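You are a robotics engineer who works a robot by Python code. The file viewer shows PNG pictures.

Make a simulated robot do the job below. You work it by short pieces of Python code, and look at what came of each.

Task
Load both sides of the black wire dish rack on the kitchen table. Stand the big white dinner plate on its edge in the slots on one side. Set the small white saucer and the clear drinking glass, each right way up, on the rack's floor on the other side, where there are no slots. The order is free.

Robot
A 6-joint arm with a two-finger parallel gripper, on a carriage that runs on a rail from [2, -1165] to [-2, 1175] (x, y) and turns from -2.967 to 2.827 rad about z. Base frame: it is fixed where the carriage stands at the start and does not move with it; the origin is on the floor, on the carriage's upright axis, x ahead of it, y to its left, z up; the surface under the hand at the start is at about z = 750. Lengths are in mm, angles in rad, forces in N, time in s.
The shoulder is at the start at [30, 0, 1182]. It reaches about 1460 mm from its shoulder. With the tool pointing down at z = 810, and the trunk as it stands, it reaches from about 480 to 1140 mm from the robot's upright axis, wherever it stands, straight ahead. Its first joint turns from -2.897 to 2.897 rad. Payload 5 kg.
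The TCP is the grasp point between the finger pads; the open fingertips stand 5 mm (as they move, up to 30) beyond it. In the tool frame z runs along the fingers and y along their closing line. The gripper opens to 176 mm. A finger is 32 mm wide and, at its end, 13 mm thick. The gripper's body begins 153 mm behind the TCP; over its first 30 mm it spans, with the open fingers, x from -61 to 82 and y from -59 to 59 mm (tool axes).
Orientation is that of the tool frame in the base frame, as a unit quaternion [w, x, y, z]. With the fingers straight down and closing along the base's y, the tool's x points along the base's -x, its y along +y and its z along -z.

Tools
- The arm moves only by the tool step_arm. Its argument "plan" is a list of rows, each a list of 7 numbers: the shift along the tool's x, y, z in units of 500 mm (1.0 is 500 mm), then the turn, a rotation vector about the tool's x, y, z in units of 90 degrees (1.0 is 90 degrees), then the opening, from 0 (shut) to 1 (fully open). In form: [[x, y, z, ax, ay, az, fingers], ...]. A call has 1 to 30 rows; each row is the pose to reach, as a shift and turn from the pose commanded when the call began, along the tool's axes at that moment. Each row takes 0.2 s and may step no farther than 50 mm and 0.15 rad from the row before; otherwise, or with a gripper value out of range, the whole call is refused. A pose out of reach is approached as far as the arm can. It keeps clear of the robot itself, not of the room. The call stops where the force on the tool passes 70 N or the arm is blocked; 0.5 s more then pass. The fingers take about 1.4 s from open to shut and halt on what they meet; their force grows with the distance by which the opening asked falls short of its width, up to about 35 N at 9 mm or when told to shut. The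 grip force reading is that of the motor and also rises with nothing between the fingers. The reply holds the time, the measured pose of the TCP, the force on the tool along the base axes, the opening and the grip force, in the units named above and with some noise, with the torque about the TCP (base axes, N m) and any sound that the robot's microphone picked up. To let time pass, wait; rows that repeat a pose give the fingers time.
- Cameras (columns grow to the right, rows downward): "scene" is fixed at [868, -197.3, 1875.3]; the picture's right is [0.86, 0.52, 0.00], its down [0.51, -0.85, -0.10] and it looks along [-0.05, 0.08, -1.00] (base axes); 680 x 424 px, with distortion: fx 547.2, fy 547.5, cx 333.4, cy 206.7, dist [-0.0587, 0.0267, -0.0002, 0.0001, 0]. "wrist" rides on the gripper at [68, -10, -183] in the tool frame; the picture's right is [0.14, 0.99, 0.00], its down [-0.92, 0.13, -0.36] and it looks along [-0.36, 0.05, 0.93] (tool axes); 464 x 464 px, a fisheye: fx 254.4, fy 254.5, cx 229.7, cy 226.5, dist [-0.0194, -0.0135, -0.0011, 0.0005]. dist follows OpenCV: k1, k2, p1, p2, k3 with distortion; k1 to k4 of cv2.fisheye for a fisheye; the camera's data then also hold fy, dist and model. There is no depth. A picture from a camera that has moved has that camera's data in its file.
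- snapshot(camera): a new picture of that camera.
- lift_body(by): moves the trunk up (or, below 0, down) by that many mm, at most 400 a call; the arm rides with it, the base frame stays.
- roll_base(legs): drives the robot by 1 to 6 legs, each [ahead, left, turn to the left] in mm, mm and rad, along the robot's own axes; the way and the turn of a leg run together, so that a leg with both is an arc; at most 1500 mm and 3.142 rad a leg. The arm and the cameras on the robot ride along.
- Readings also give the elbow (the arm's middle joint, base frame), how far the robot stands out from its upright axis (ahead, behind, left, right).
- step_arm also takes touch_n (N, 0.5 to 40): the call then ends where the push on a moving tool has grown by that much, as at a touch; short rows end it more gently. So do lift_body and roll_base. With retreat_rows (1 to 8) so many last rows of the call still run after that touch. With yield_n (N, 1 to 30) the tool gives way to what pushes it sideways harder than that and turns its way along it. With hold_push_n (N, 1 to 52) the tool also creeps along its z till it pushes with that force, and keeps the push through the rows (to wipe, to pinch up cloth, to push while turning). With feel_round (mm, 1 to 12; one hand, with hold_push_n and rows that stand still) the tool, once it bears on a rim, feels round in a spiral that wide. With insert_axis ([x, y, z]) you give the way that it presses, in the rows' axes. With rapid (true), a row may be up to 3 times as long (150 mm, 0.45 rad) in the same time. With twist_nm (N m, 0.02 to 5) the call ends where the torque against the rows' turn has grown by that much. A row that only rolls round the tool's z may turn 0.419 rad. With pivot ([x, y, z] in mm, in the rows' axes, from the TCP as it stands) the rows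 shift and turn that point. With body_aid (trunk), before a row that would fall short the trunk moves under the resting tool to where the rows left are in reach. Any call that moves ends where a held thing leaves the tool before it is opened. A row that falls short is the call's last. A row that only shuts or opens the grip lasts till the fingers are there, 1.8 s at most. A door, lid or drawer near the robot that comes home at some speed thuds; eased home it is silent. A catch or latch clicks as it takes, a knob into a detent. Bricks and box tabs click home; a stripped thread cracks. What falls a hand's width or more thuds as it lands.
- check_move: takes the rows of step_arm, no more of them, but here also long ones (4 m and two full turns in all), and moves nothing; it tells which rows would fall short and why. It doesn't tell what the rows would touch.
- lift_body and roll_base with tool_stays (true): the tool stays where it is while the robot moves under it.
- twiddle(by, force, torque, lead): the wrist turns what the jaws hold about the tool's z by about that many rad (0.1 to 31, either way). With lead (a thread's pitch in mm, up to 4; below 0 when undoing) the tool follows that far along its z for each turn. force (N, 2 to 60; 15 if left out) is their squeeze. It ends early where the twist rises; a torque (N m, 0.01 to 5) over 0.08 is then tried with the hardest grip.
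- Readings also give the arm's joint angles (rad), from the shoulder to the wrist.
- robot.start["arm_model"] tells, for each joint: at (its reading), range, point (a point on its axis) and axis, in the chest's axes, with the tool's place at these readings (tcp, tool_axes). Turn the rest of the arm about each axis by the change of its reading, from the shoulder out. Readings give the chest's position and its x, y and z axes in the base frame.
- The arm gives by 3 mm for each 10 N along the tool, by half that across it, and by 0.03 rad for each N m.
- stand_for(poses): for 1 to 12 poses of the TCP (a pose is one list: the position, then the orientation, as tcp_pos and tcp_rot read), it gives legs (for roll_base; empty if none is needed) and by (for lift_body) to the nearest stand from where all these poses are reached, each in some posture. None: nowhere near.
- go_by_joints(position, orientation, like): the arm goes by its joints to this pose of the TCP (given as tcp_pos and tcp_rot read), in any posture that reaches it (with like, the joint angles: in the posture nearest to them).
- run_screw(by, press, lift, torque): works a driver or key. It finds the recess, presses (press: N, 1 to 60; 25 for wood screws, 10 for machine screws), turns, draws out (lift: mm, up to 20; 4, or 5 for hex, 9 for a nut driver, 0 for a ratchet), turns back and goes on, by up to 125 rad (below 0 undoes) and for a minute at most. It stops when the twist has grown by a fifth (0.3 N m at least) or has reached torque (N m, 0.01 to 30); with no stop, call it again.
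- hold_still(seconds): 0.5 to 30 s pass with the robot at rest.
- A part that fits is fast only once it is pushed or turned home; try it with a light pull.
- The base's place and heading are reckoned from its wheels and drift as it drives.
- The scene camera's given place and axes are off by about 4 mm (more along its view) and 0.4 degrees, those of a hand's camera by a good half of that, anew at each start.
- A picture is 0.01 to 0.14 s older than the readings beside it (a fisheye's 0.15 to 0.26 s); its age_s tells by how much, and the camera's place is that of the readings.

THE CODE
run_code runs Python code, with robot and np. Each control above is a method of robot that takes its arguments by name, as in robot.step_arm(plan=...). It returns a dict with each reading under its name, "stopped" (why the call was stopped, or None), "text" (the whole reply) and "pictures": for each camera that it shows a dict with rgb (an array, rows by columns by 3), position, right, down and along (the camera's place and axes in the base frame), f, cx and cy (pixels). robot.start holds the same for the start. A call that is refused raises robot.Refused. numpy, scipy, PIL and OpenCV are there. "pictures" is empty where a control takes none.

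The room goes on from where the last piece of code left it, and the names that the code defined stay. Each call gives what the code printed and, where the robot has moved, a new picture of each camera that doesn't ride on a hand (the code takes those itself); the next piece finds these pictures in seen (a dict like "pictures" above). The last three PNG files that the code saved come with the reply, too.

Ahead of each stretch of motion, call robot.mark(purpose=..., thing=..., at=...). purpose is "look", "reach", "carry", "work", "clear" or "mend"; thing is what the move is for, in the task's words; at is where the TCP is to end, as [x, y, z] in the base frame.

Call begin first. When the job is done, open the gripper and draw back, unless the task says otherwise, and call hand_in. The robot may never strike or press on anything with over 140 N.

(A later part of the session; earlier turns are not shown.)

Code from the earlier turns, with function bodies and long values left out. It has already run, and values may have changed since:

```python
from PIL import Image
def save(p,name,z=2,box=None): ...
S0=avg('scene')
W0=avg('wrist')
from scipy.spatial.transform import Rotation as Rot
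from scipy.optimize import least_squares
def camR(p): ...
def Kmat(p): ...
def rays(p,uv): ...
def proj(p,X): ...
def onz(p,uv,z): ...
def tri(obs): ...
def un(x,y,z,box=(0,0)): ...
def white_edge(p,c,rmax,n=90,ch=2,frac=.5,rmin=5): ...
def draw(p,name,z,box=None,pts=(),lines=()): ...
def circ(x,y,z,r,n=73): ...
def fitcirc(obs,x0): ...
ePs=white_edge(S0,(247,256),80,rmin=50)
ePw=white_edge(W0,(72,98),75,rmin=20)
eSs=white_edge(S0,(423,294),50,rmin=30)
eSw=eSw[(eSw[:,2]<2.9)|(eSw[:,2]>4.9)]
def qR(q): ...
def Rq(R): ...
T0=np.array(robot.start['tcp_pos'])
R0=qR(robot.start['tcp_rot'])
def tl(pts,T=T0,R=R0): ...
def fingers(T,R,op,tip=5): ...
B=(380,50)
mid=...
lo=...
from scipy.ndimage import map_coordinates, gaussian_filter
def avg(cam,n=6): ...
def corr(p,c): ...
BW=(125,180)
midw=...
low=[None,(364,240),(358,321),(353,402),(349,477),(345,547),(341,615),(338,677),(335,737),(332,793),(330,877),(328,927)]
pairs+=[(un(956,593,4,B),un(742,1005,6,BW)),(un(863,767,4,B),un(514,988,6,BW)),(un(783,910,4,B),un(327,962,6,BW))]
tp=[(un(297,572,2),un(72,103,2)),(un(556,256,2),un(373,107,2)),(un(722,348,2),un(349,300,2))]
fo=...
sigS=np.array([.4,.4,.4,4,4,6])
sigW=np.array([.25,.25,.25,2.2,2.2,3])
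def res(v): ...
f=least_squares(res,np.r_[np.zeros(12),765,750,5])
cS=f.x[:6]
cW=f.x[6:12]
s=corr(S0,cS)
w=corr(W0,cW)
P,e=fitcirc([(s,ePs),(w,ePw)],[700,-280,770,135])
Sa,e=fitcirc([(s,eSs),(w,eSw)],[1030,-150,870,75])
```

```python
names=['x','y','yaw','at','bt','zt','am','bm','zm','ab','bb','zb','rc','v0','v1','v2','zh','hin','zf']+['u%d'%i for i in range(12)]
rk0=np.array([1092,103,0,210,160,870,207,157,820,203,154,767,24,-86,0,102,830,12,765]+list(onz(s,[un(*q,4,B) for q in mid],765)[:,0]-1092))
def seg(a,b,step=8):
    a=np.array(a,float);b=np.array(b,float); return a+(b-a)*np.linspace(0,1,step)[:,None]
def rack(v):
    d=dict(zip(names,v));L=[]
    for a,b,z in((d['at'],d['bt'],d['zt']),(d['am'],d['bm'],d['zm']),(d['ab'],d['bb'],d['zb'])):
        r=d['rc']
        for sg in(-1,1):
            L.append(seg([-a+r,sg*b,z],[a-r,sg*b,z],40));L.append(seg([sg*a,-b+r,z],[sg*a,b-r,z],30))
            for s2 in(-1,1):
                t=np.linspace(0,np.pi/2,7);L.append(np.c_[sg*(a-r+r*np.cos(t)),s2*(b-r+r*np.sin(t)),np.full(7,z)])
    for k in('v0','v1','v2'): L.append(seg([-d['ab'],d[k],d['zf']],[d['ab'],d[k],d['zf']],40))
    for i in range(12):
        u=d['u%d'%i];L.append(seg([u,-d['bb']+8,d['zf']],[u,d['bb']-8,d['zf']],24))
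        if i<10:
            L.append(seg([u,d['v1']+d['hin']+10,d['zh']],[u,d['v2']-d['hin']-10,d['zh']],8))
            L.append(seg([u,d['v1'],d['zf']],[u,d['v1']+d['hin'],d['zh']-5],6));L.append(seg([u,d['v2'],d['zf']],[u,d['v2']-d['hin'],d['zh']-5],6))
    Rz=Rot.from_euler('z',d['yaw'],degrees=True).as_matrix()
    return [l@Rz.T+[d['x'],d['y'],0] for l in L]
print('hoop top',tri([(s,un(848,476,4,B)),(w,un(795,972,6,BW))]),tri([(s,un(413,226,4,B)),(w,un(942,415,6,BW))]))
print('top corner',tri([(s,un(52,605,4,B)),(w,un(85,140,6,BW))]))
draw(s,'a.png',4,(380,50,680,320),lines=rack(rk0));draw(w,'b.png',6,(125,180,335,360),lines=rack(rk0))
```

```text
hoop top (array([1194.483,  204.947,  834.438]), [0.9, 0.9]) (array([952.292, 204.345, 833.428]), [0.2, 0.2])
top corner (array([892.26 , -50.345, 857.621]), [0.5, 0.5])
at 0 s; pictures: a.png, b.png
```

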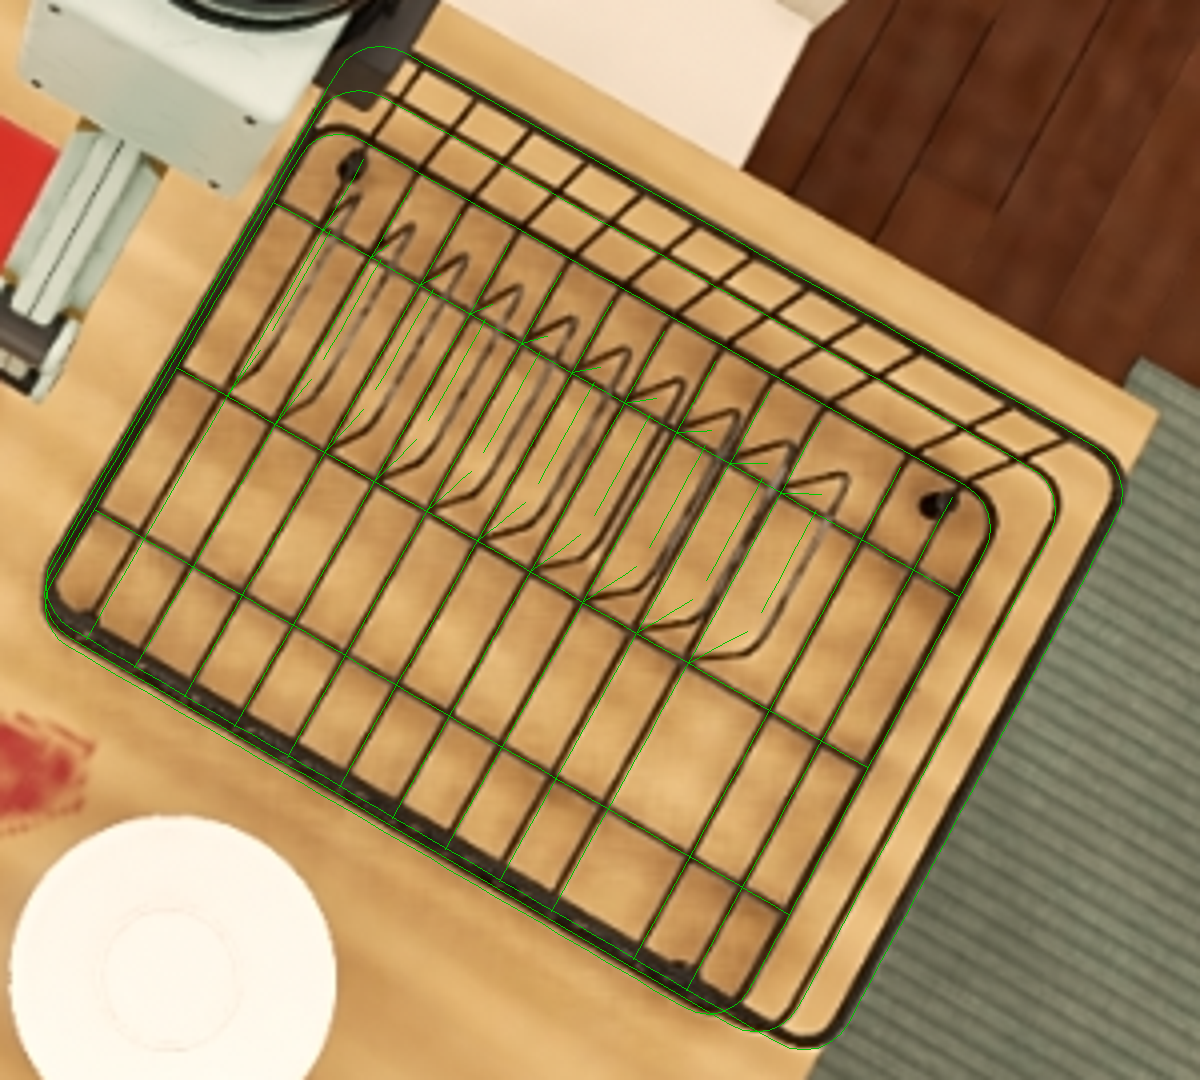

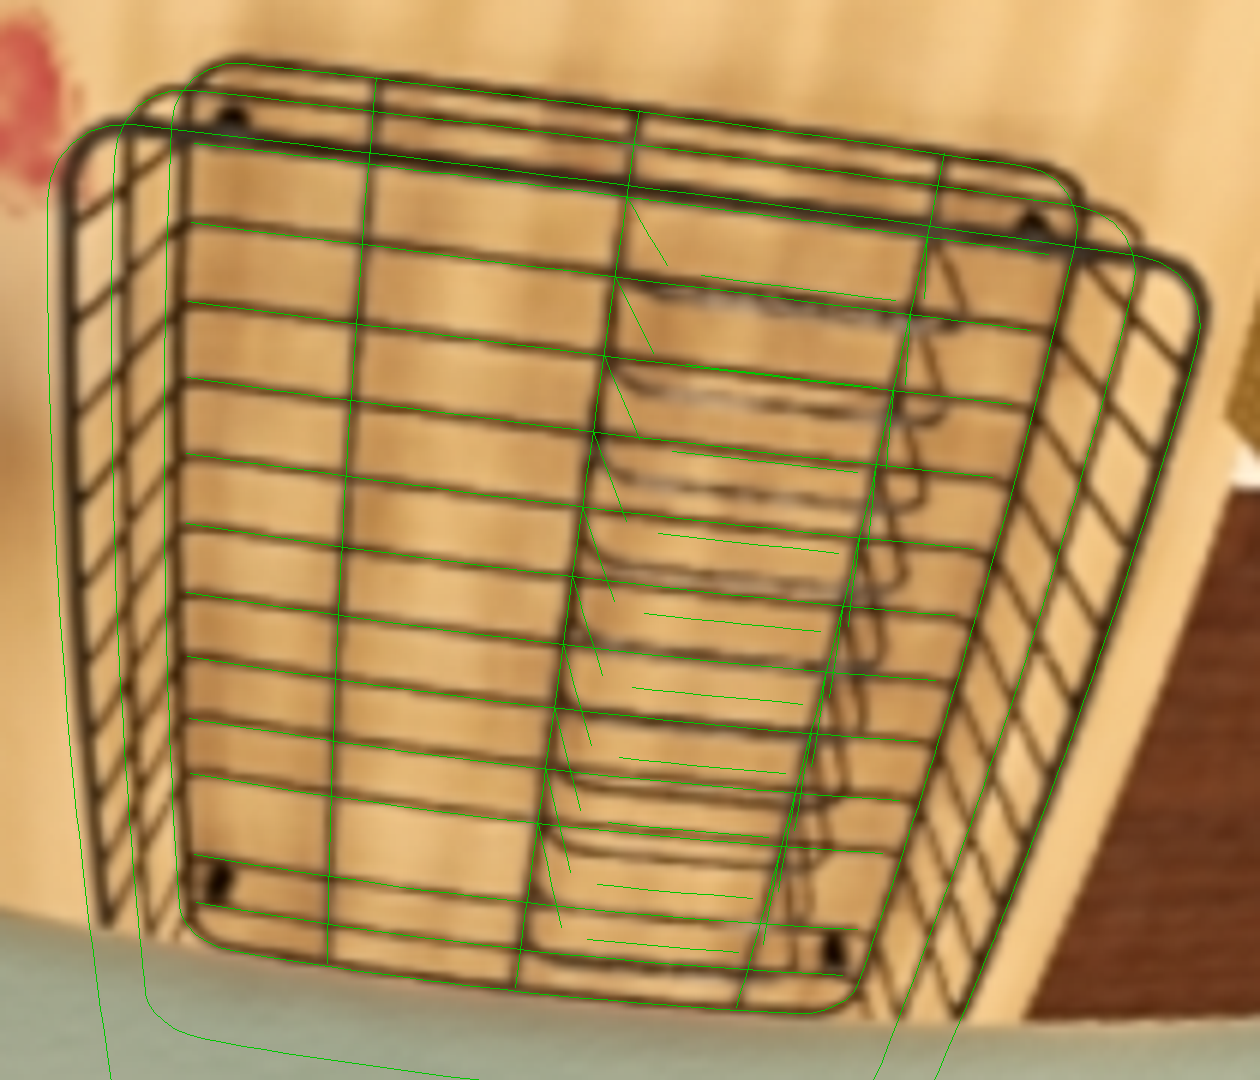

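```python
names=['x','y','yaw','at','bt','zt','am','bm','zm','ab','bb','zb','rc','v0','v1','v2','zh','lean','zf','zl']+['u%d'%i for i in range(12)]
rk0=np.array([1092,105.5,0,210,158,868,207,155,820,203,152,767,24,-88.5,-2.5,100,837,5,767,764]+list(onz(s,[un(*q,4,B) for q in mid],765)[:,0]-1092))
def rack(v):
    d=dict(zip(names,v));L=[]
    for a,b,z in((d['at'],d['bt'],d['zt']),(d['am'],d['bm'],d['zm']),(d['ab'],d['bb'],d['zb'])):
        r=d['rc']
        for sg in(-1,1):
            L.append(seg([-a+r,sg*b,z],[a-r,sg*b,z],40));L.append(seg([sg*a,-b+r,z],[sg*a,b-r,z],30))
            for s2 in(-1,1):
                t=np.linspace(0,np.pi/2,7);L.append(np.c_[sg*(a-r+r*np.cos(t)),s2*(b-r+r*np.sin(t)),np.full(7,z)])
    for k in('v0','v1','v2'): L.append(seg([-d['ab'],d[k],d['zl']],[d['ab'],d[k],d['zl']],40))
    for i in range(12):
        u=d['u%d'%i];L.append(seg([u,-d['bb']+8,d['zf']],[u,d['bb']-8,d['zf']],24))
        if i<10:
            l=d['lean']
            L.append(seg([u+l,d['v1']+15,d['zh']],[u+l,d['v2']-15,d['zh']],8))
            for k in('v1','v2'): L.append(seg([u,d[k],d['zf']],[u+l*.85,d[k],d['zh']-12],6))
    Rz=Rot.from_euler('z',d['yaw'],degrees=True).as_matrix()
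    return [l@Rz.T+[d['x'],d['y'],0] for l in L]
def ridge(p,L,rng=2.0,mask=None):
    im=p['rgb'][...,0].astype(float); U=[];N=[]
    for l in L:
        u=proj(p,l);t=np.gradient(u,axis=0);t/=np.linalg.norm(t,axis=1)[:,None]+1e-9;U.append(u);N.append(np.c_[-t[:,1],t[:,0]])
    U=np.vstack(U);N=np.vstack(N);o=np.arange(-rng-2.5,rng+2.51,.1)
    Q=U[:,None,:]+o[None,:,None]*N[:,None,:]
    V=map_coordinates(gaussian_filter(im,.6),[Q[...,1],Q[...,0]],order=3,mode='nearest')
    j=25+np.argmin(V[:,25:-25],1);ar=np.arange(len(U));m=V[ar,j];a=V[ar,j-25];b=V[ar,j+24]
    ok=(j>25)&(j<len(o)-26)&(a-m>35)&(b-m>35)&(abs(a-b)<30)&(np.minimum(a,b)>150)&(U[:,0]>3)&(U[:,1]>3)&(U[:,0]<im.shape[1]-4)&(U[:,1]<im.shape[0]-4)
    if mask is not None: ok&=mask(U)
    return np.where(ok)[0],Q[ar,j][ok],N[ok]
views=[('s',S0),('w',W0)]
def bundle(views,rk,cS,cW,its=3,rng=2.0,pts=(),jit=True):
    nv=len(views);v=np.r_[cS,cW,750,5,rk,np.zeros(6*nv)];n0=14+len(rk)
    def cams(v): return [corr(p,v[:6]) if k=='s' else corr(p,v[6:12]+v[n0+6*i:n0+6*i+6]) for i,(k,p) in enumerate(views)]
    for it in range(its):
        L=rack(v[14:n0]);obs=[ridge(c,L,rng if it==0 else 1.5) for c in cams(v)]
        def res(v):
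            C=cams(v);X=np.vstack(rack(v[14:n0]));r=[v[:6]/sigS,v[6:12]/sigW,[(v[12]-750)/3,(v[13]-5)/1.],(v[14:n0]-rk)/20,v[n0:]/np.tile([.05,.05,.05,.3,.3,.3],nv)]
            for c,(i,q,n) in zip(C,obs): e=((proj(c,X[i])-q)*n).sum(1)/.5; r.append(np.sign(e)*np.sqrt(np.log1p(e*e))*.6)
            for a,b in tp: r.append((proj(C[1],onz(C[0],a,v[12]))[0]-b)/.7)
            for a,b in fo: r.append((proj(corr(W0,v[6:12]),tl([a+[v[13]]]))[0]-b)/.7)
            for q in [un(362,520,6,(350,0)),un(224,775,6,(350,0))]: r.append([(onz(C[0],q,1170)[0,0]-T0[0])/1.])
            return np.concatenate(r)
        f=least_squares(res,v);v=f.x
    print([len(o[0]) for o in obs],np.std(f.fun));print('cS',v[:6],'cW',v[6:12],v[12:14]);print({k:round(float(x),1) for k,x in zip(names,v[14:n0])})
    return v[14:n0],v[:6],v[6:12],cams(v)
rk,cS,cW,C=bundle(views,rk0,cS,cW)
s,w=C
draw(s,'a.png',4,(380,50,680,320),lines=rack(rk));draw(w,'b.png',6,(125,180,335,360),lines=rack(rk))
P,e=fitcirc([(s,ePs),(w,ePw)],[700,-280,770,135]);print('plate',P,e)
Sa,e=fitcirc([(s,eSs),(w,eSw)],[1030,-150,870,75]);print('saucer',Sa,e)
def stretch(p,lo,hi):
    q=dict(p);g=p['rgb'].astype(float)[...,1:].mean(2);q['rgb']=np.repeat(np.clip((g-lo)/(hi-lo)*255,0,255).astype(np.uint8)[...,None],3,2);return q
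Wa=avg('wrist',20);Sb=avg('scene',20);print(Wa['sd'])
a=Image.fromarray(stretch(Wa,215,245)['rgb']).crop((10,30,140,310)).resize((520,1120),Image.BICUBIC);b=Image.fromarray(stretch(Sb,220,250)['rgb']).crop((170,170,480,350)).resize((1240,720),Image.BICUBIC)
c=Image.new('RGB',(1760,1120));c.paste(a,(0,0));c.paste(b,(520,0));c.save('c.png')
```

```text
[601, 628] 0.2524604540152658
cS [ 0.138 -0.668  0.415 -1.875 -0.04   2.077] cW [-0.052 -0.129  0.007  1.171  2.174  4.426] [748.344   4.523]
{'x': 1090.8, 'y': 105.2, 'yaw': -0.1, 'at': 207.4, 'bt': 157.5, 'zt': 867.5, 'am': 205.7, 'bm': 155.5, 'zm': 819.7, 'ab': 201.9, 'bb': 151.8, 'zb': 767.8, 'rc': 18.7, 'v0': -88.2, 'v1': -3.1, 'v2': 99.6, 'zh': 842.2, 'lean': 6.5, 'zf': 768.2, 'zl': 765.1, 'u0': -175.9, 'u1': -145.5, 'u2': -115.5, 'u3': -85.3, 'u4': -55.2, 'u5': -25.3, 'u6': 4.8, 'u7': 35.1, 'u8': 65.2, 'u9': 95.0, 'u10': 145.3, 'u11': 175.4}
plate [ 697.117 -284.224  770.765  135.68 ] 0.9746147889892156
saucer [1027.344 -171.39   856.628   75.369] 0.4132030665419871
[0. 0. 0.]
at 0 s; pictures: a.png, b.png, c.png
```

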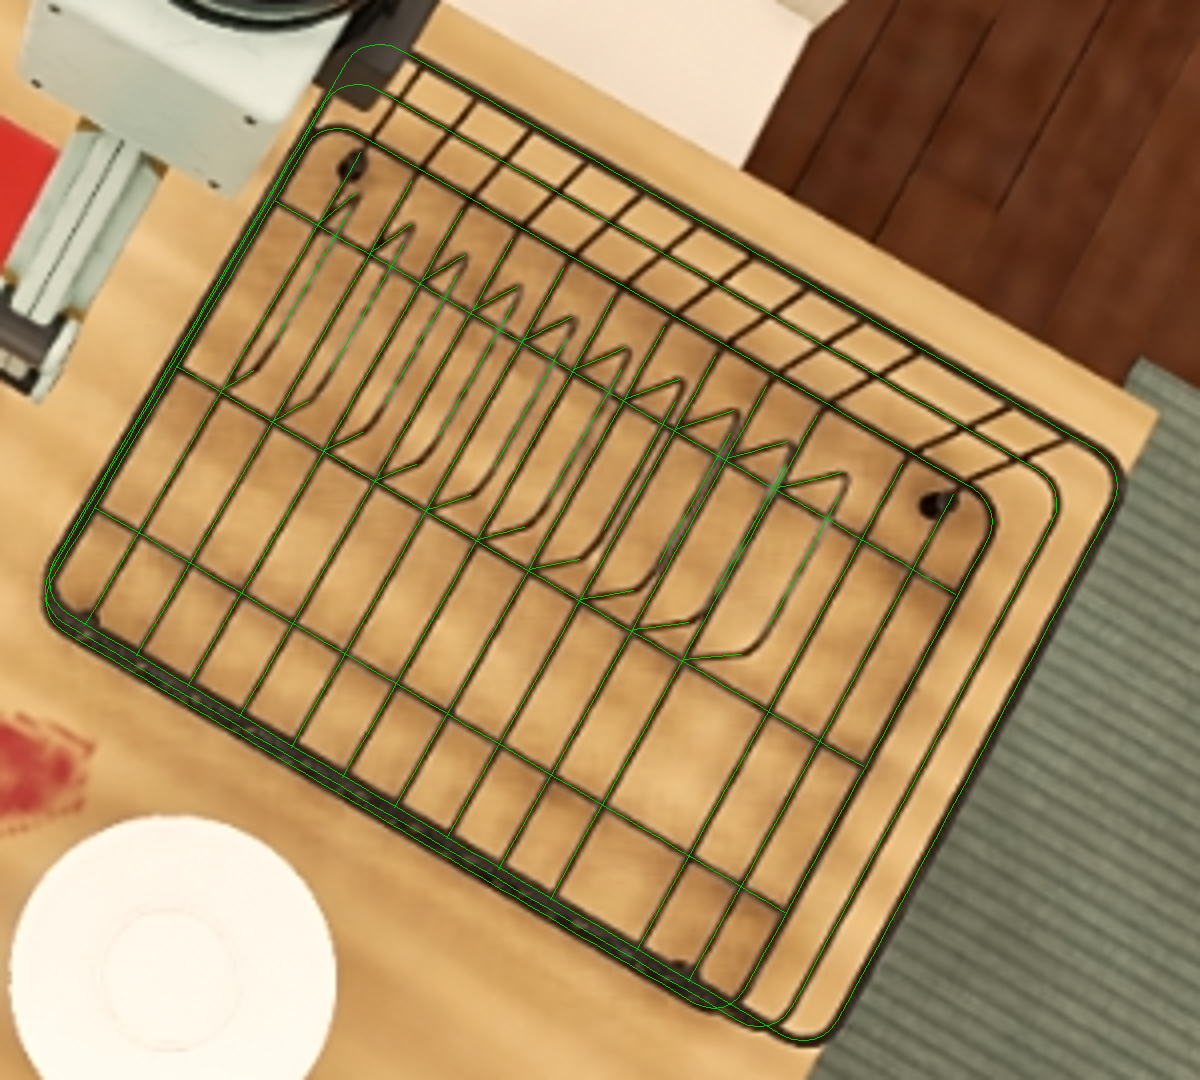

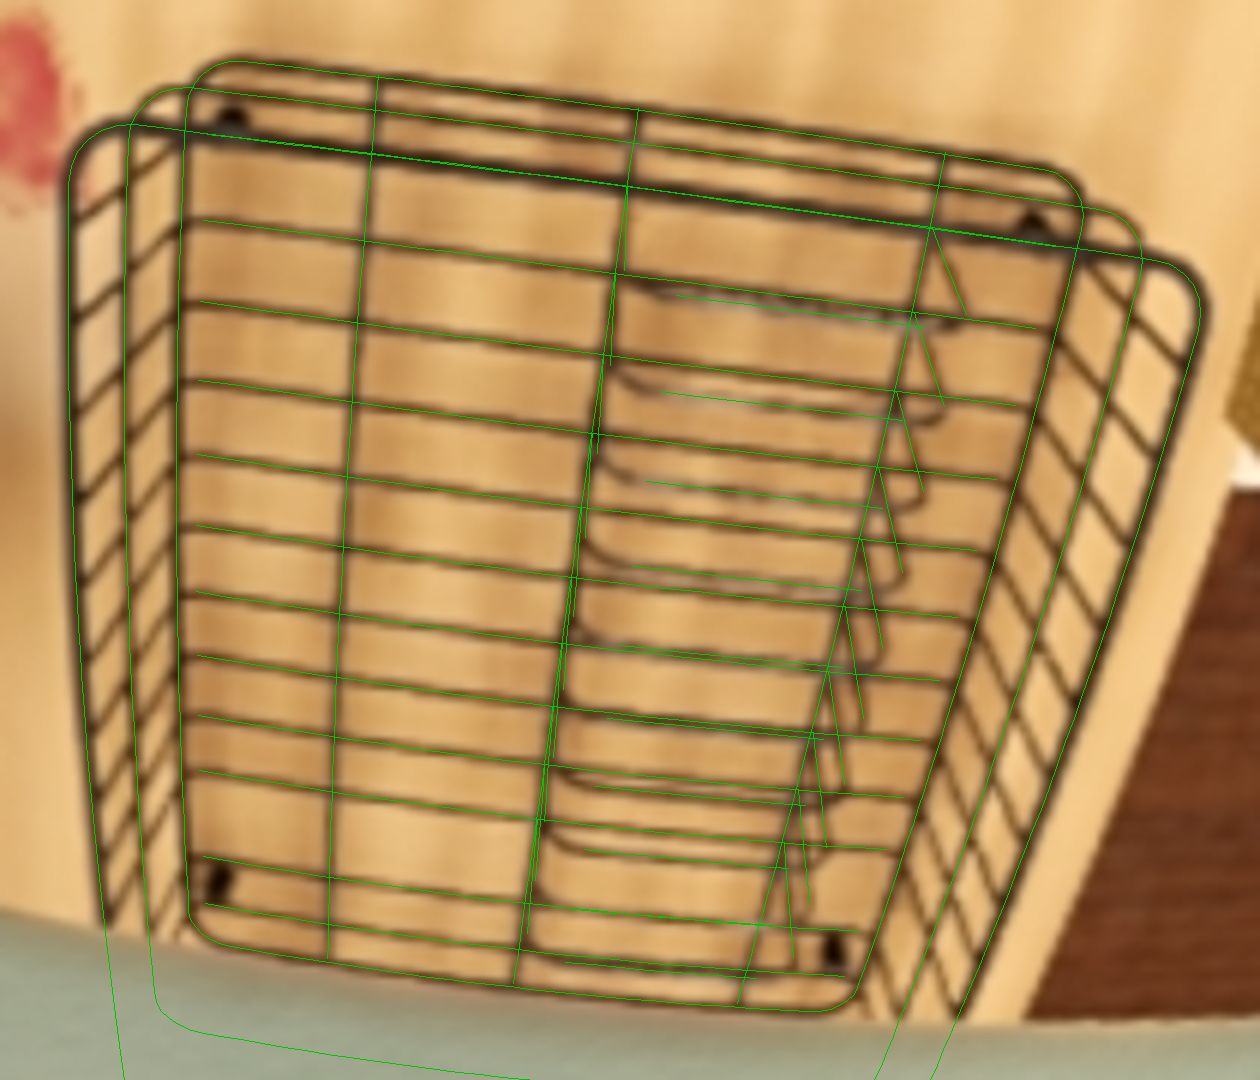

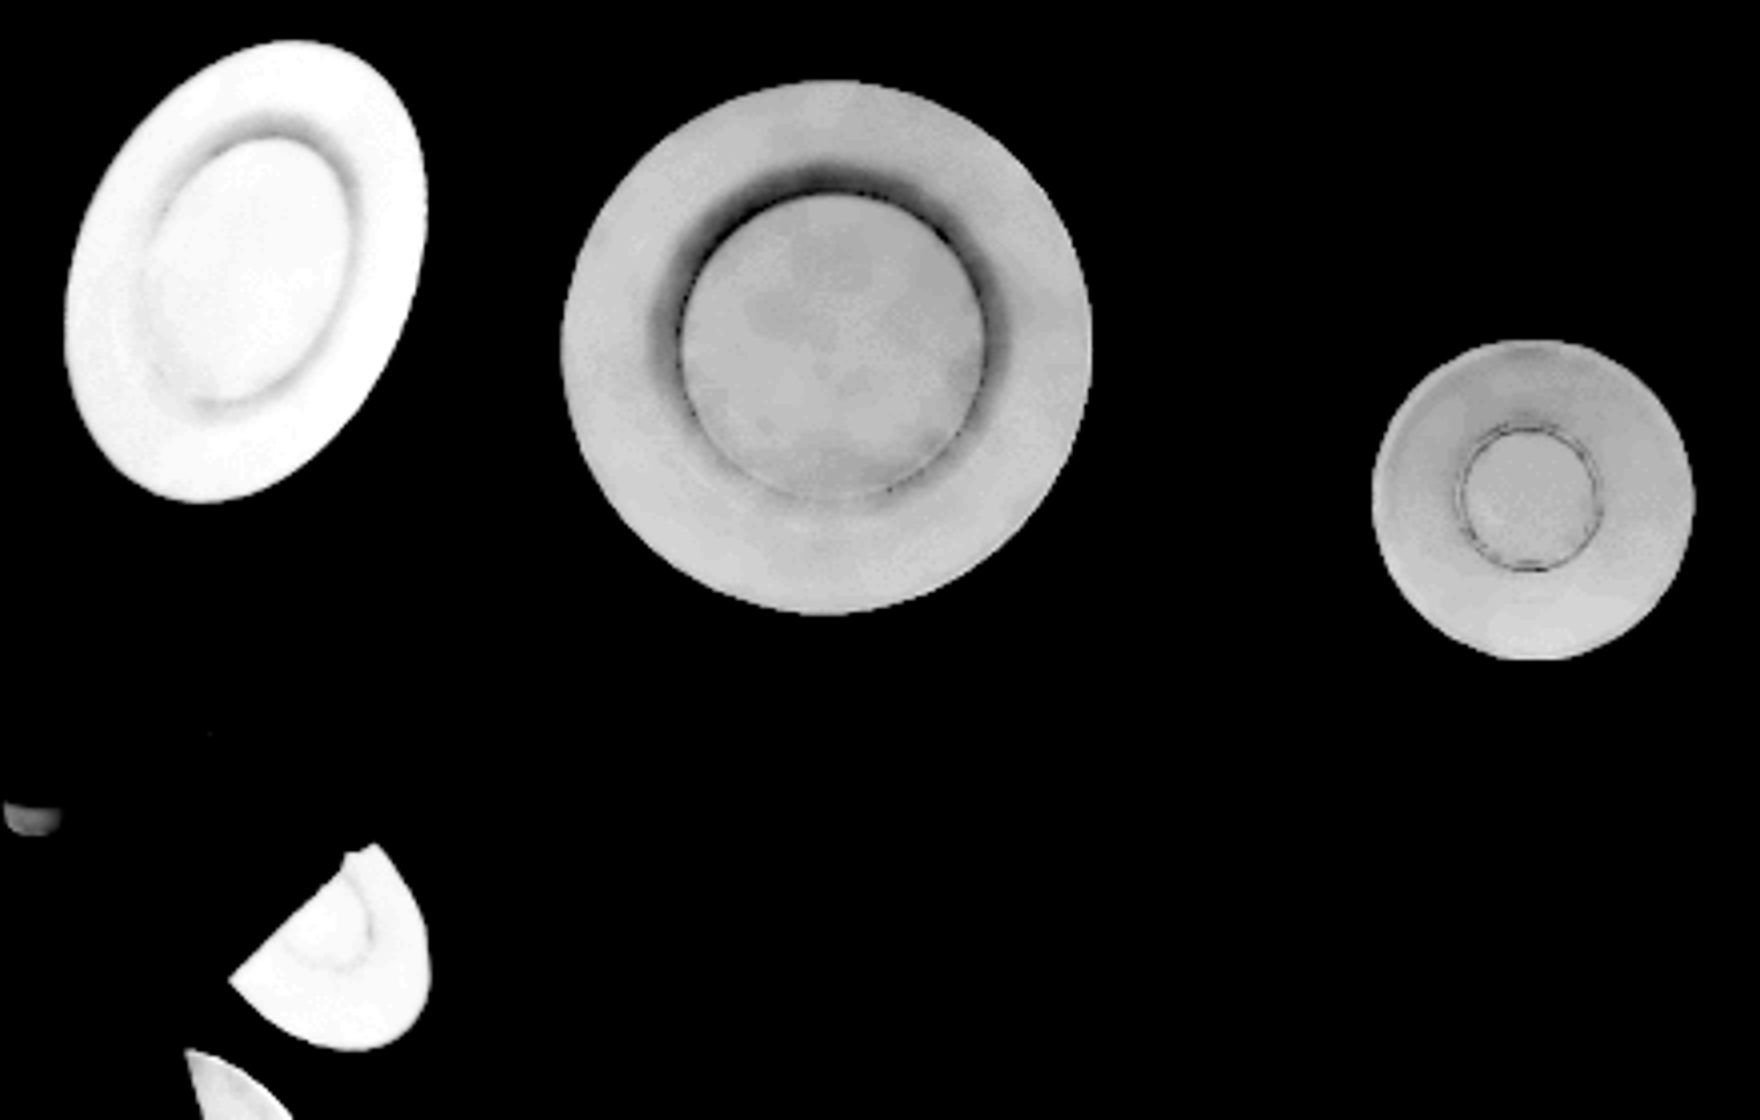

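```python
from scipy.interpolate import PchipInterpolator
from scipy.spatial.transform import RotationSpline, Slerp
AM=robot.start['arm_model']
RD=np.array([[-1,0,0],[0,1,0],[0,0,-1.]])
def Rz(a): return Rot.from_euler('z',a,degrees=True).as_matrix()
def Ry(a): return Rot.from_euler('y',a,degrees=True).as_matrix()
def Rx(a): return Rot.from_euler('x',a,degrees=True).as_matrix()
cmd={'T':T0.copy(),'R':R0.copy(),'g':176.}
def torows(poses,T=None,R=None):
    T=cmd['T'] if T is None else T;R=cmd['R'] if R is None else R
    return [[float(x) for x in np.r_[R.T@(np.array(t)-T)/500,Rot.from_matrix(R.T@r).as_rotvec()/(np.pi/2),np.clip(g/176,0,1)]] for t,r,g in poses]
def retime(Ts,Rs,Gs,v=45,wr=.135,ramp=3):
    dt=np.linalg.norm(np.diff(Ts,axis=0),axis=1)/v;dr=(Rs[:-1].inv()*Rs[1:]).magnitude()/wr
    c=np.r_[0,np.cumsum((dt**4+dr**4)**.25+1e-9)];n=2
    while True:
        k=np.arange(n)+.5;sp=np.sin(np.minimum(1,np.minimum(k,n-k)/ramp)*np.pi/2)
        if sp.sum()>=c[-1]: break
        n+=1
    sc=np.cumsum(sp)/sp.sum()*c[-1];sc[-1]=c[-1];sl=Slerp(c,Rs)
    return [(np.array([np.interp(x,c,Ts[:,i]) for i in range(3)]),sl(x).as_matrix(),float(np.interp(x,c,Gs))) for x in sc]
def path(wps,v=45,wr=.135,ramp=3,start=None):
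    W=[start or (cmd['T'],cmd['R'],cmd['g'])]+list(wps)
    T=np.array([w[0] for w in W],float);R=Rot.from_matrix(np.array([w[1] for w in W]));G=np.array([w[2] for w in W],float)
    k=np.r_[0,np.cumsum(np.maximum(np.linalg.norm(np.diff(T,axis=0),axis=1)/45,(R[:-1].inv()*R[1:]).magnitude()/.135)+1e-3)]
    u=np.linspace(0,k[-1],400);Q=R.as_quat()
    for i in range(1,len(Q)):
        if Q[i]@Q[i-1]<0:Q[i]*=-1
    return retime(PchipInterpolator(k,T)(u),Rot.from_quat(PchipInterpolator(k,Q)(u)),PchipInterpolator(k,G)(u),v,wr,ramp)
def run(poses,quiet=False,**kw):
    global last
    for i in range(0,len(poses),30):
        ch=poses[i:i+30];r=robot.step_arm(plan=torows(ch),**kw);last=r
        if r['stopped']:
            cmd.update(T=np.array(r['tcp_pos'],float),R=qR(r['tcp_rot']),g=ch[-1][2]);print('STOPPED',r['stopped']);break
        cmd.update(T=np.array(ch[-1][0],float),R=ch[-1][1],g=ch[-1][2])
    if not quiet: print(r['text']);print('err',np.array(r['tcp_pos'])-cmd['T'],np.degrees(Rot.from_matrix(qR(r['tcp_rot'])@cmd['R'].T).as_rotvec()))
    return r
RS=Rz(-90)@RD
ps=path([([1027,-171,920],RS,176)])
print(len(ps),robot.check_move(plan=torows(ps+[([1027,-171,858],RS,176),([1111,27,920],RS,176),([1111,27,788],RS,176),([1141,27,788],RS,176)]))['text'])
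robot.mark(purpose='reach',thing='small white saucer',at=[1027,-171,859])
r=run(ps)
W1=avg('wrist');w1=corr(W1,cW)
draw(w1,'a.png',2.5,lines=[circ(*Sa)]+rack(rk))
```

```text
15 every row is in reach
time_s: 3.5
tcp_pos: [1025.9, -169.6, 920.9]
tcp_rot: [-0.002, 0.709, 0.705, 0.0]
contact_force: [-0.5, -0.2, -0.5]
moment: [-0.05, 0.0, -0.02]
opening: 175.9
grip_force: 0.0
joint angles: [0.171, 1.059, 0.0, 1.065, 0.003, 1.021, 1.403]
elbow: [608.8, -98.3, 1460.7]
joints allow a turn about the tool's z of: [1.571, -4.363]
trunk travel left (down, up): [-149.0, 201.0]
robot x, y, heading: [-2.8, -2.2, -0.003]
stands out: [1147.0, 247.0, 1405.0, 1395.0]
chest position: [0.4, -0.0, 1181.6]
chest axes: [[1.0, 0.0001, 0.0], [-0.0001, 1.0, 0.0], [0.0, 0.0, 1.0]]
err [-1.1  1.4  0.9] [ 0.162  0.162 -0.324]
at 4 s; pictures: scene, a.png
```

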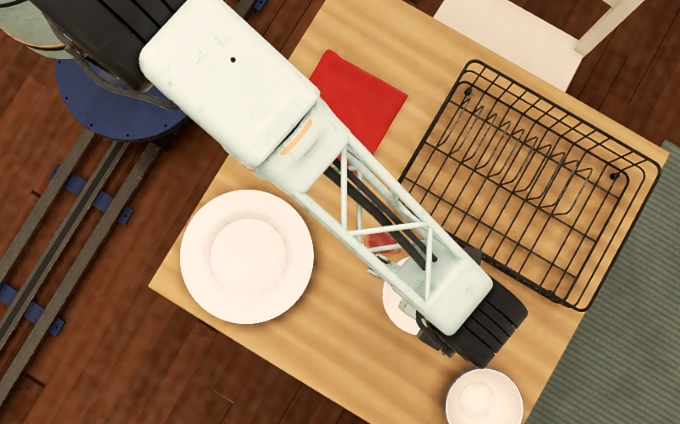

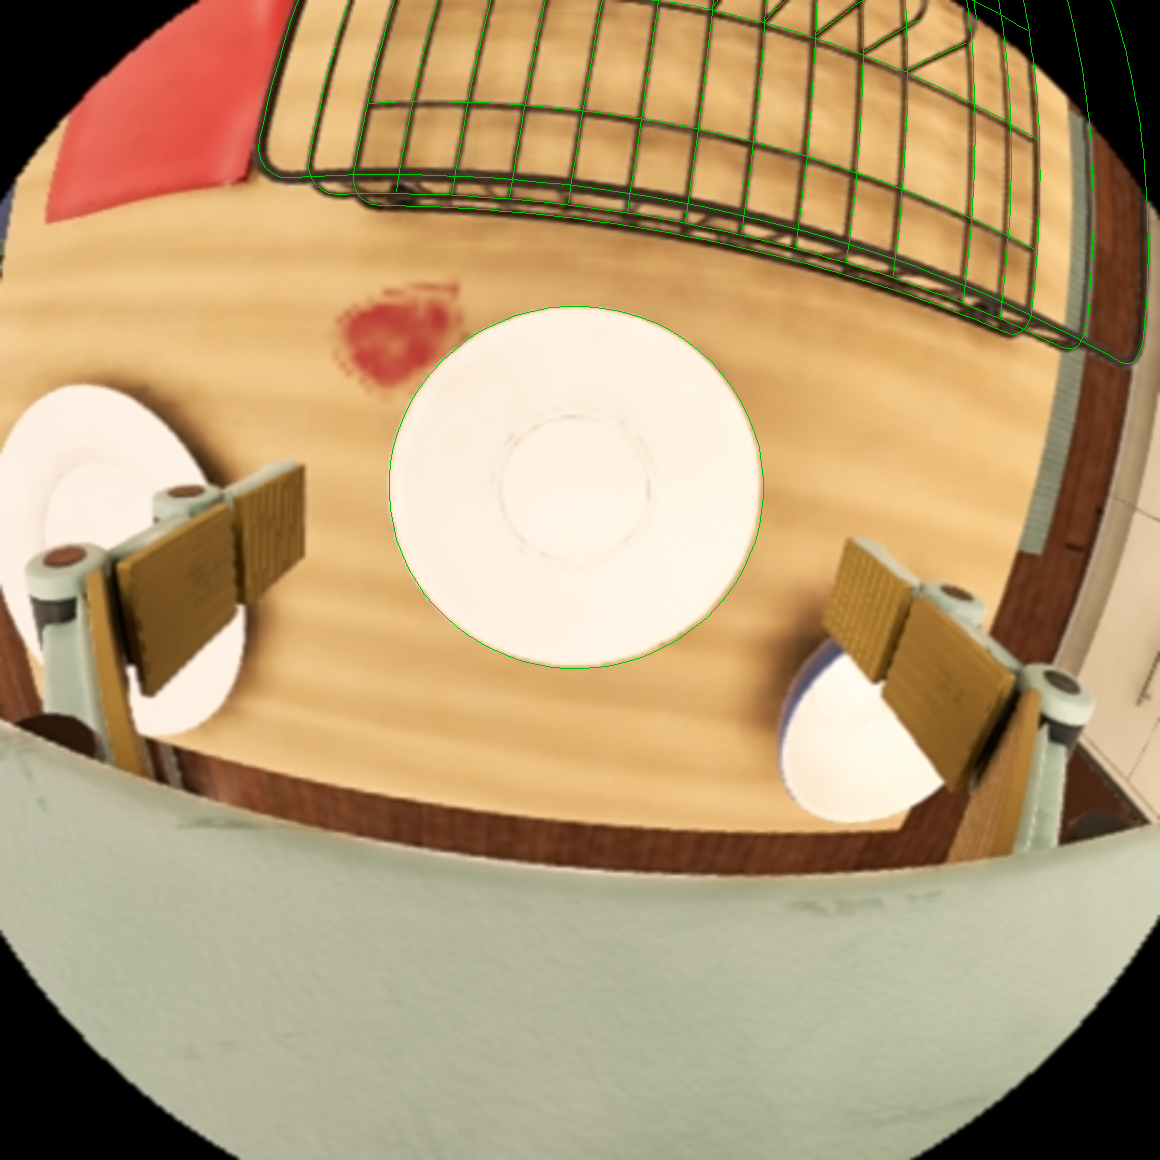

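```python
S1=avg('scene')
views=[('s',S0),('w',W0),('w',W1)]
rk,cS,cW,C=bundle(views,rk,cS,cW)
s,w,w1=C
eS1=white_edge(W1,(230,195),90,rmin=55)
Sa,e=fitcirc([(s,eSs),(w,eSw),(w1,eS1)],Sa);print('saucer',Sa,e)
def fitz(p,e,z):
    X=onz(p,e[:,:2],z)[:,:2];f=least_squares(lambda v:np.hypot(*(X-v[:2]).T)-v[2],np.r_[X.mean(0),70],loss='soft_l1');return f.x,np.std(f.fun)
for z in (850,853,856,859): print(z,fitz(s,eSs,z),fitz(w,eSw,z),fitz(w1,eS1,z))
for z in (768,771,774,777): print(z,fitz(s,ePs,z),fitz(w,ePw,z))
draw(w1,'a.png',4,(0,100,330,320),lines=[circ(*Sa),circ(*P)])
```

```text
[605, 623, 240] 0.24665248822214017
cS [ 0.201 -0.747  0.438 -0.921  0.593  1.795] cW [0.194 0.011 0.037 0.718 3.045 4.426] [747.83    4.479]
{'x': 1090.6, 'y': 106.0, 'yaw': -0.1, 'at': 207.5, 'bt': 158.0, 'zt': 865.2, 'am': 206.0, 'bm': 155.9, 'zm': 817.3, 'ab': 202.3, 'bb': 152.3, 'zb': 764.8, 'rc': 18.6, 'v0': -88.4, 'v1': -3.1, 'v2': 100.0, 'zh': 839.9, 'lean': 6.5, 'zf': 765.0, 'zl': 761.9, 'u0': -176.1, 'u1': -145.7, 'u2': -115.7, 'u3': -85.5, 'u4': -55.2, 'u5': -25.2, 'u6': 4.9, 'u7': 35.2, 'u8': 65.3, 'u9': 95.3, 'u10': 145.6, 'u11': 175.8}
saucer [1026.862 -171.188  854.322   75.377] 0.36062040976588966
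850 (array([1027.547, -171.311,   75.636]), np.float64(0.25515025627764787)) (array([1029.897, -174.066,   76.501]), np.float64(0.3149110057551139)) (array([1026.747, -172.227,   76.564]), np.float64(0.2414819035061076))
853 (array([1027.078, -171.39 ,   75.414]), np.float64(0.25440211982851063)) (array([1027.883, -172.107,   75.918]), np.float64(0.31250913139400954)) (array([1026.652, -171.448,   75.637]), np.float64(0.23855817704870766))
856 (array([1026.608, -171.468,   75.192]), np.float64(0.2536539857575693)) (array([1025.869, -170.148,   75.335]), np.float64(0.3101072775385431)) (array([1026.558, -170.668,   74.71 ]), np.float64(0.2356344690739798))
859 (array([1026.139, -171.547,   74.971]), np.float64(0.25290585413525524)) (array([1023.856, -168.189,   74.751]), np.float64(0.30770544354493506)) (array([1026.463, -169.889,   73.783]), np.float64(0.23271077963331072))
768 (array([ 695.431, -284.366,  135.907]), np.float64(0.4047340366525035)) (array([ 695.85 , -285.527,  136.546]), np.float64(1.2334509583135316))
771 (array([ 695.897, -284.131,  135.538]), np.float64(0.40363412565002804)) (array([ 696.292, -283.203,  135.685]), np.float64(1.2255768335010777))
774 (array([ 696.364, -283.897,  135.169]), np.float64(0.4025342231658983)) (array([ 696.733, -280.879,  134.824]), np.float64(1.2177032135567674))
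777 (array([ 696.831, -283.663,  134.8  ]), np.float64(0.40143433258954553)) (array([ 697.174, -278.555,  133.962]), np.float64(1.2098300943762734))
at 4 s; pictures: a.png
```

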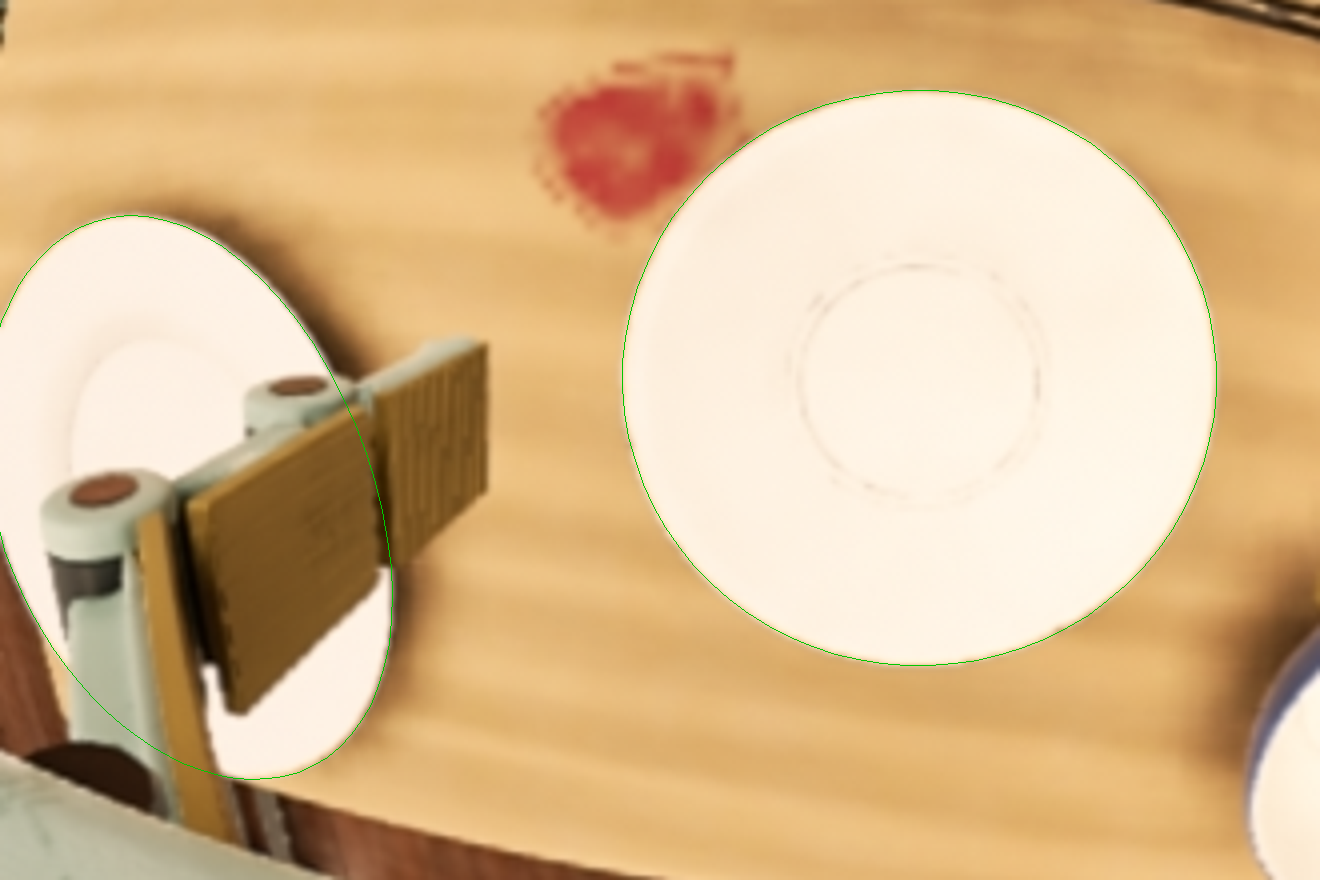

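```python
ring=np.array([un(*q,4,(0,100)) for q in [(915,265),(1039,385),(800,380),(870,487),(838,295),(1015,450),(1010,305)]])
for z in (838,841,844,847): print(z,fitz(w1,ring,z))
r=run(path([([1027,-171.3,857.5],RS,161)],v=20,ramp=2))
W2=avg('wrist');w2=corr(W2,cW)
eS2=white_edge(W2,(230,225),115,rmin=70)
for z in (851,854,857): print(z,fitz(w2,eS2,z))
T=np.array(r['tcp_pos']);R=qR(r['tcp_rot'])
draw(w2,'a.png',3,(0,100,464,380),lines=[circ(*Sa)]+fingers(T,R,r['opening'],10))
```

```text
838 (array([1026.853, -171.608,   31.571]), np.float64(0.08978329540489596))
841 (array([1026.761, -170.872,   31.207]), np.float64(0.08874660993747294))
844 (array([1026.67 , -170.135,   30.842]), np.float64(0.0877099246341147))
847 (array([1026.578, -169.399,   30.478]), np.float64(0.08667323949244321))
time_s: 4.9
tcp_pos: [1026.3, -171.2, 856.4]
tcp_rot: [-0.002, 0.708, 0.706, -0.001]
contact_force: [-0.4, 0.3, 0.0]
moment: [-0.03, 0.02, 0.01]
opening: 162.7
grip_force: 0.1
joint angles: [0.171, 1.115, 0.0, 1.075, 0.002, 0.955, 1.403]
elbow: [625.3, -101.6, 1427.4]
joints allow a turn about the tool's z of: [1.571, -4.363]
trunk travel left (down, up): [-149.0, 201.0]
robot x, y, heading: [-2.8, -2.2, -0.003]
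stands out: [1140.0, 247.0, 1405.0, 1395.0]
chest position: [0.5, -0.1, 1181.6]
chest axes: [[1.0, 0.0, -0.0001], [0.0, 1.0, 0.0], [0.0001, 0.0, 1.0]]
err [-0.7  0.1 -1.1] [ 0.081  0.243 -0.162]
851 (array([1026.848, -171.794,   76.556]), np.float64(0.25104964223716286))
854 (array([1026.707, -170.778,   75.327]), np.float64(0.24701170041459938))
857 (array([1026.565, -169.762,   74.099]), np.float64(0.2429742454478539))
at 5 s; pictures: scene, a.png
```

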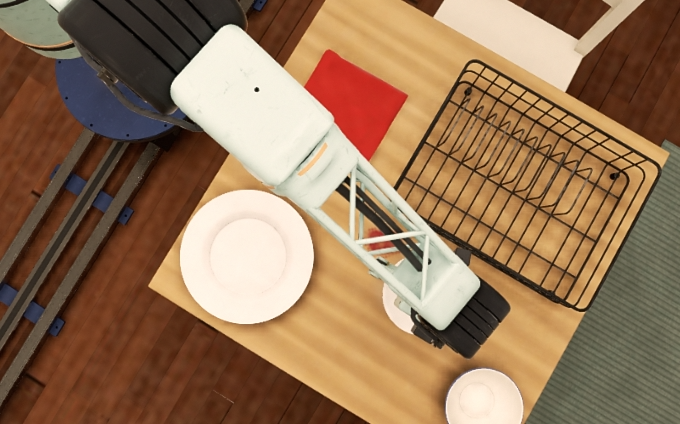

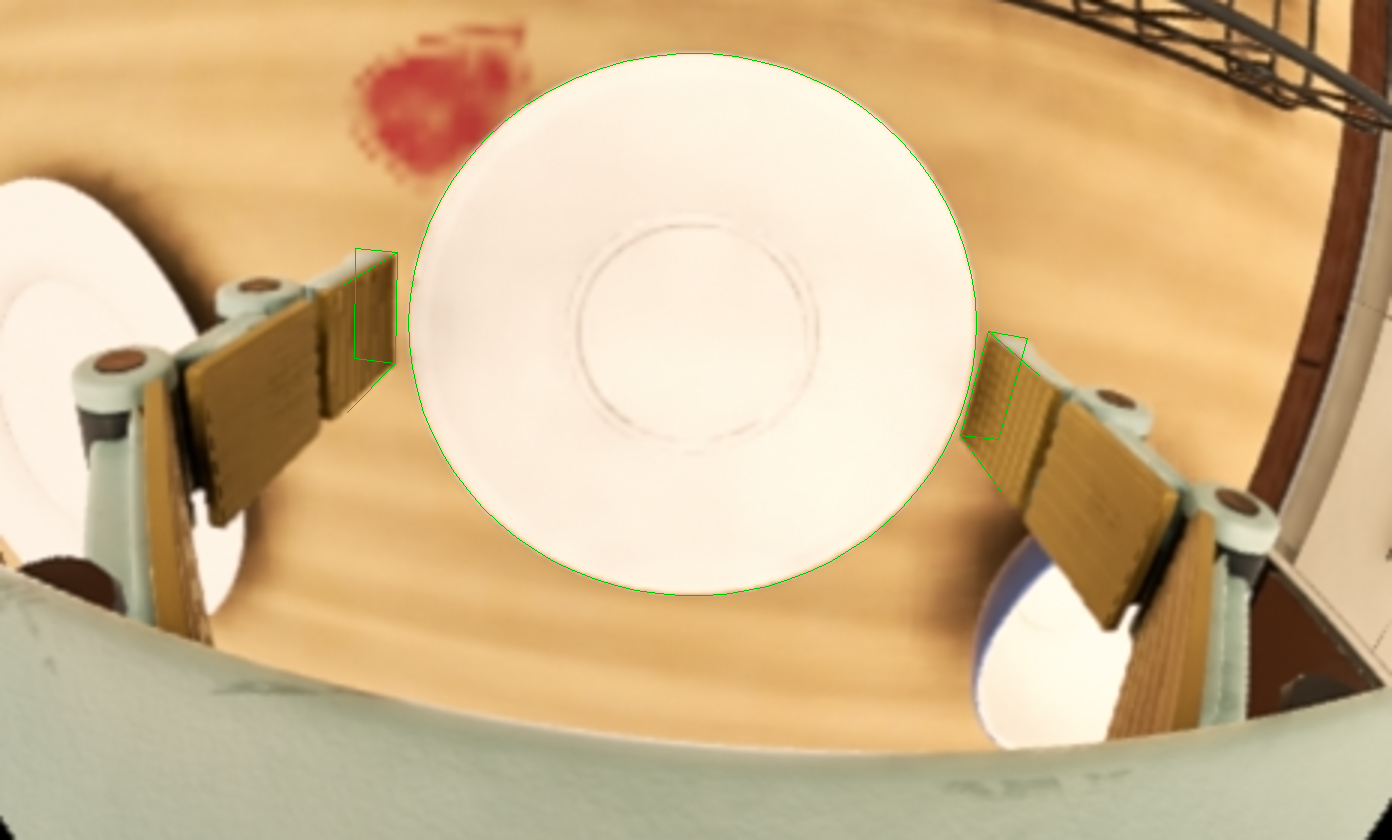

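```python
def grip(gs,**kw): return run([(cmd['T'],cmd['R'],g) for g in gs],**kw)
r=grip([154,148,142])
W3=avg('wrist',2);w3=corr(W3,cW)
T=np.array(r['tcp_pos']);R=qR(r['tcp_rot'])
draw(w3,'a.png',3,(0,100,464,380),lines=[circ(*Sa)]+fingers(T,R,r['opening'],14))
```

```text
time_s: 6.5
tcp_pos: [1027.2, -170.4, 857.8]
tcp_rot: [0.0, 0.709, 0.706, 0.003]
contact_force: [0.6, 0.9, 0.9]
mean force: [0.28, 0.04, 0.3]
moment: [-0.05, 0.02, 0.05]
opening: 149.3
grip_force: 23.4
joint angles: [0.171, 1.112, 0.0, 1.082, 0.007, 0.944, 1.4]
elbow: [624.4, -103.3, 1429.4]
joints allow a turn about the tool's z of: [1.571, -4.363]
trunk travel left (down, up): [-149.0, 201.0]
robot x, y, heading: [-2.8, -2.2, -0.003]
stands out: [1132.0, 247.0, 1405.0, 1395.0]
chest position: [0.2, -0.2, 1181.6]
chest axes: [[1.0, 0.0, 0.0002], [0.0, 1.0, 0.0001], [-0.0002, -0.0001, 1.0]]
err [0.2 0.9 0.3] [ 0.243 -0.243 -0.243]
at 7 s; pictures: scene, a.png
```

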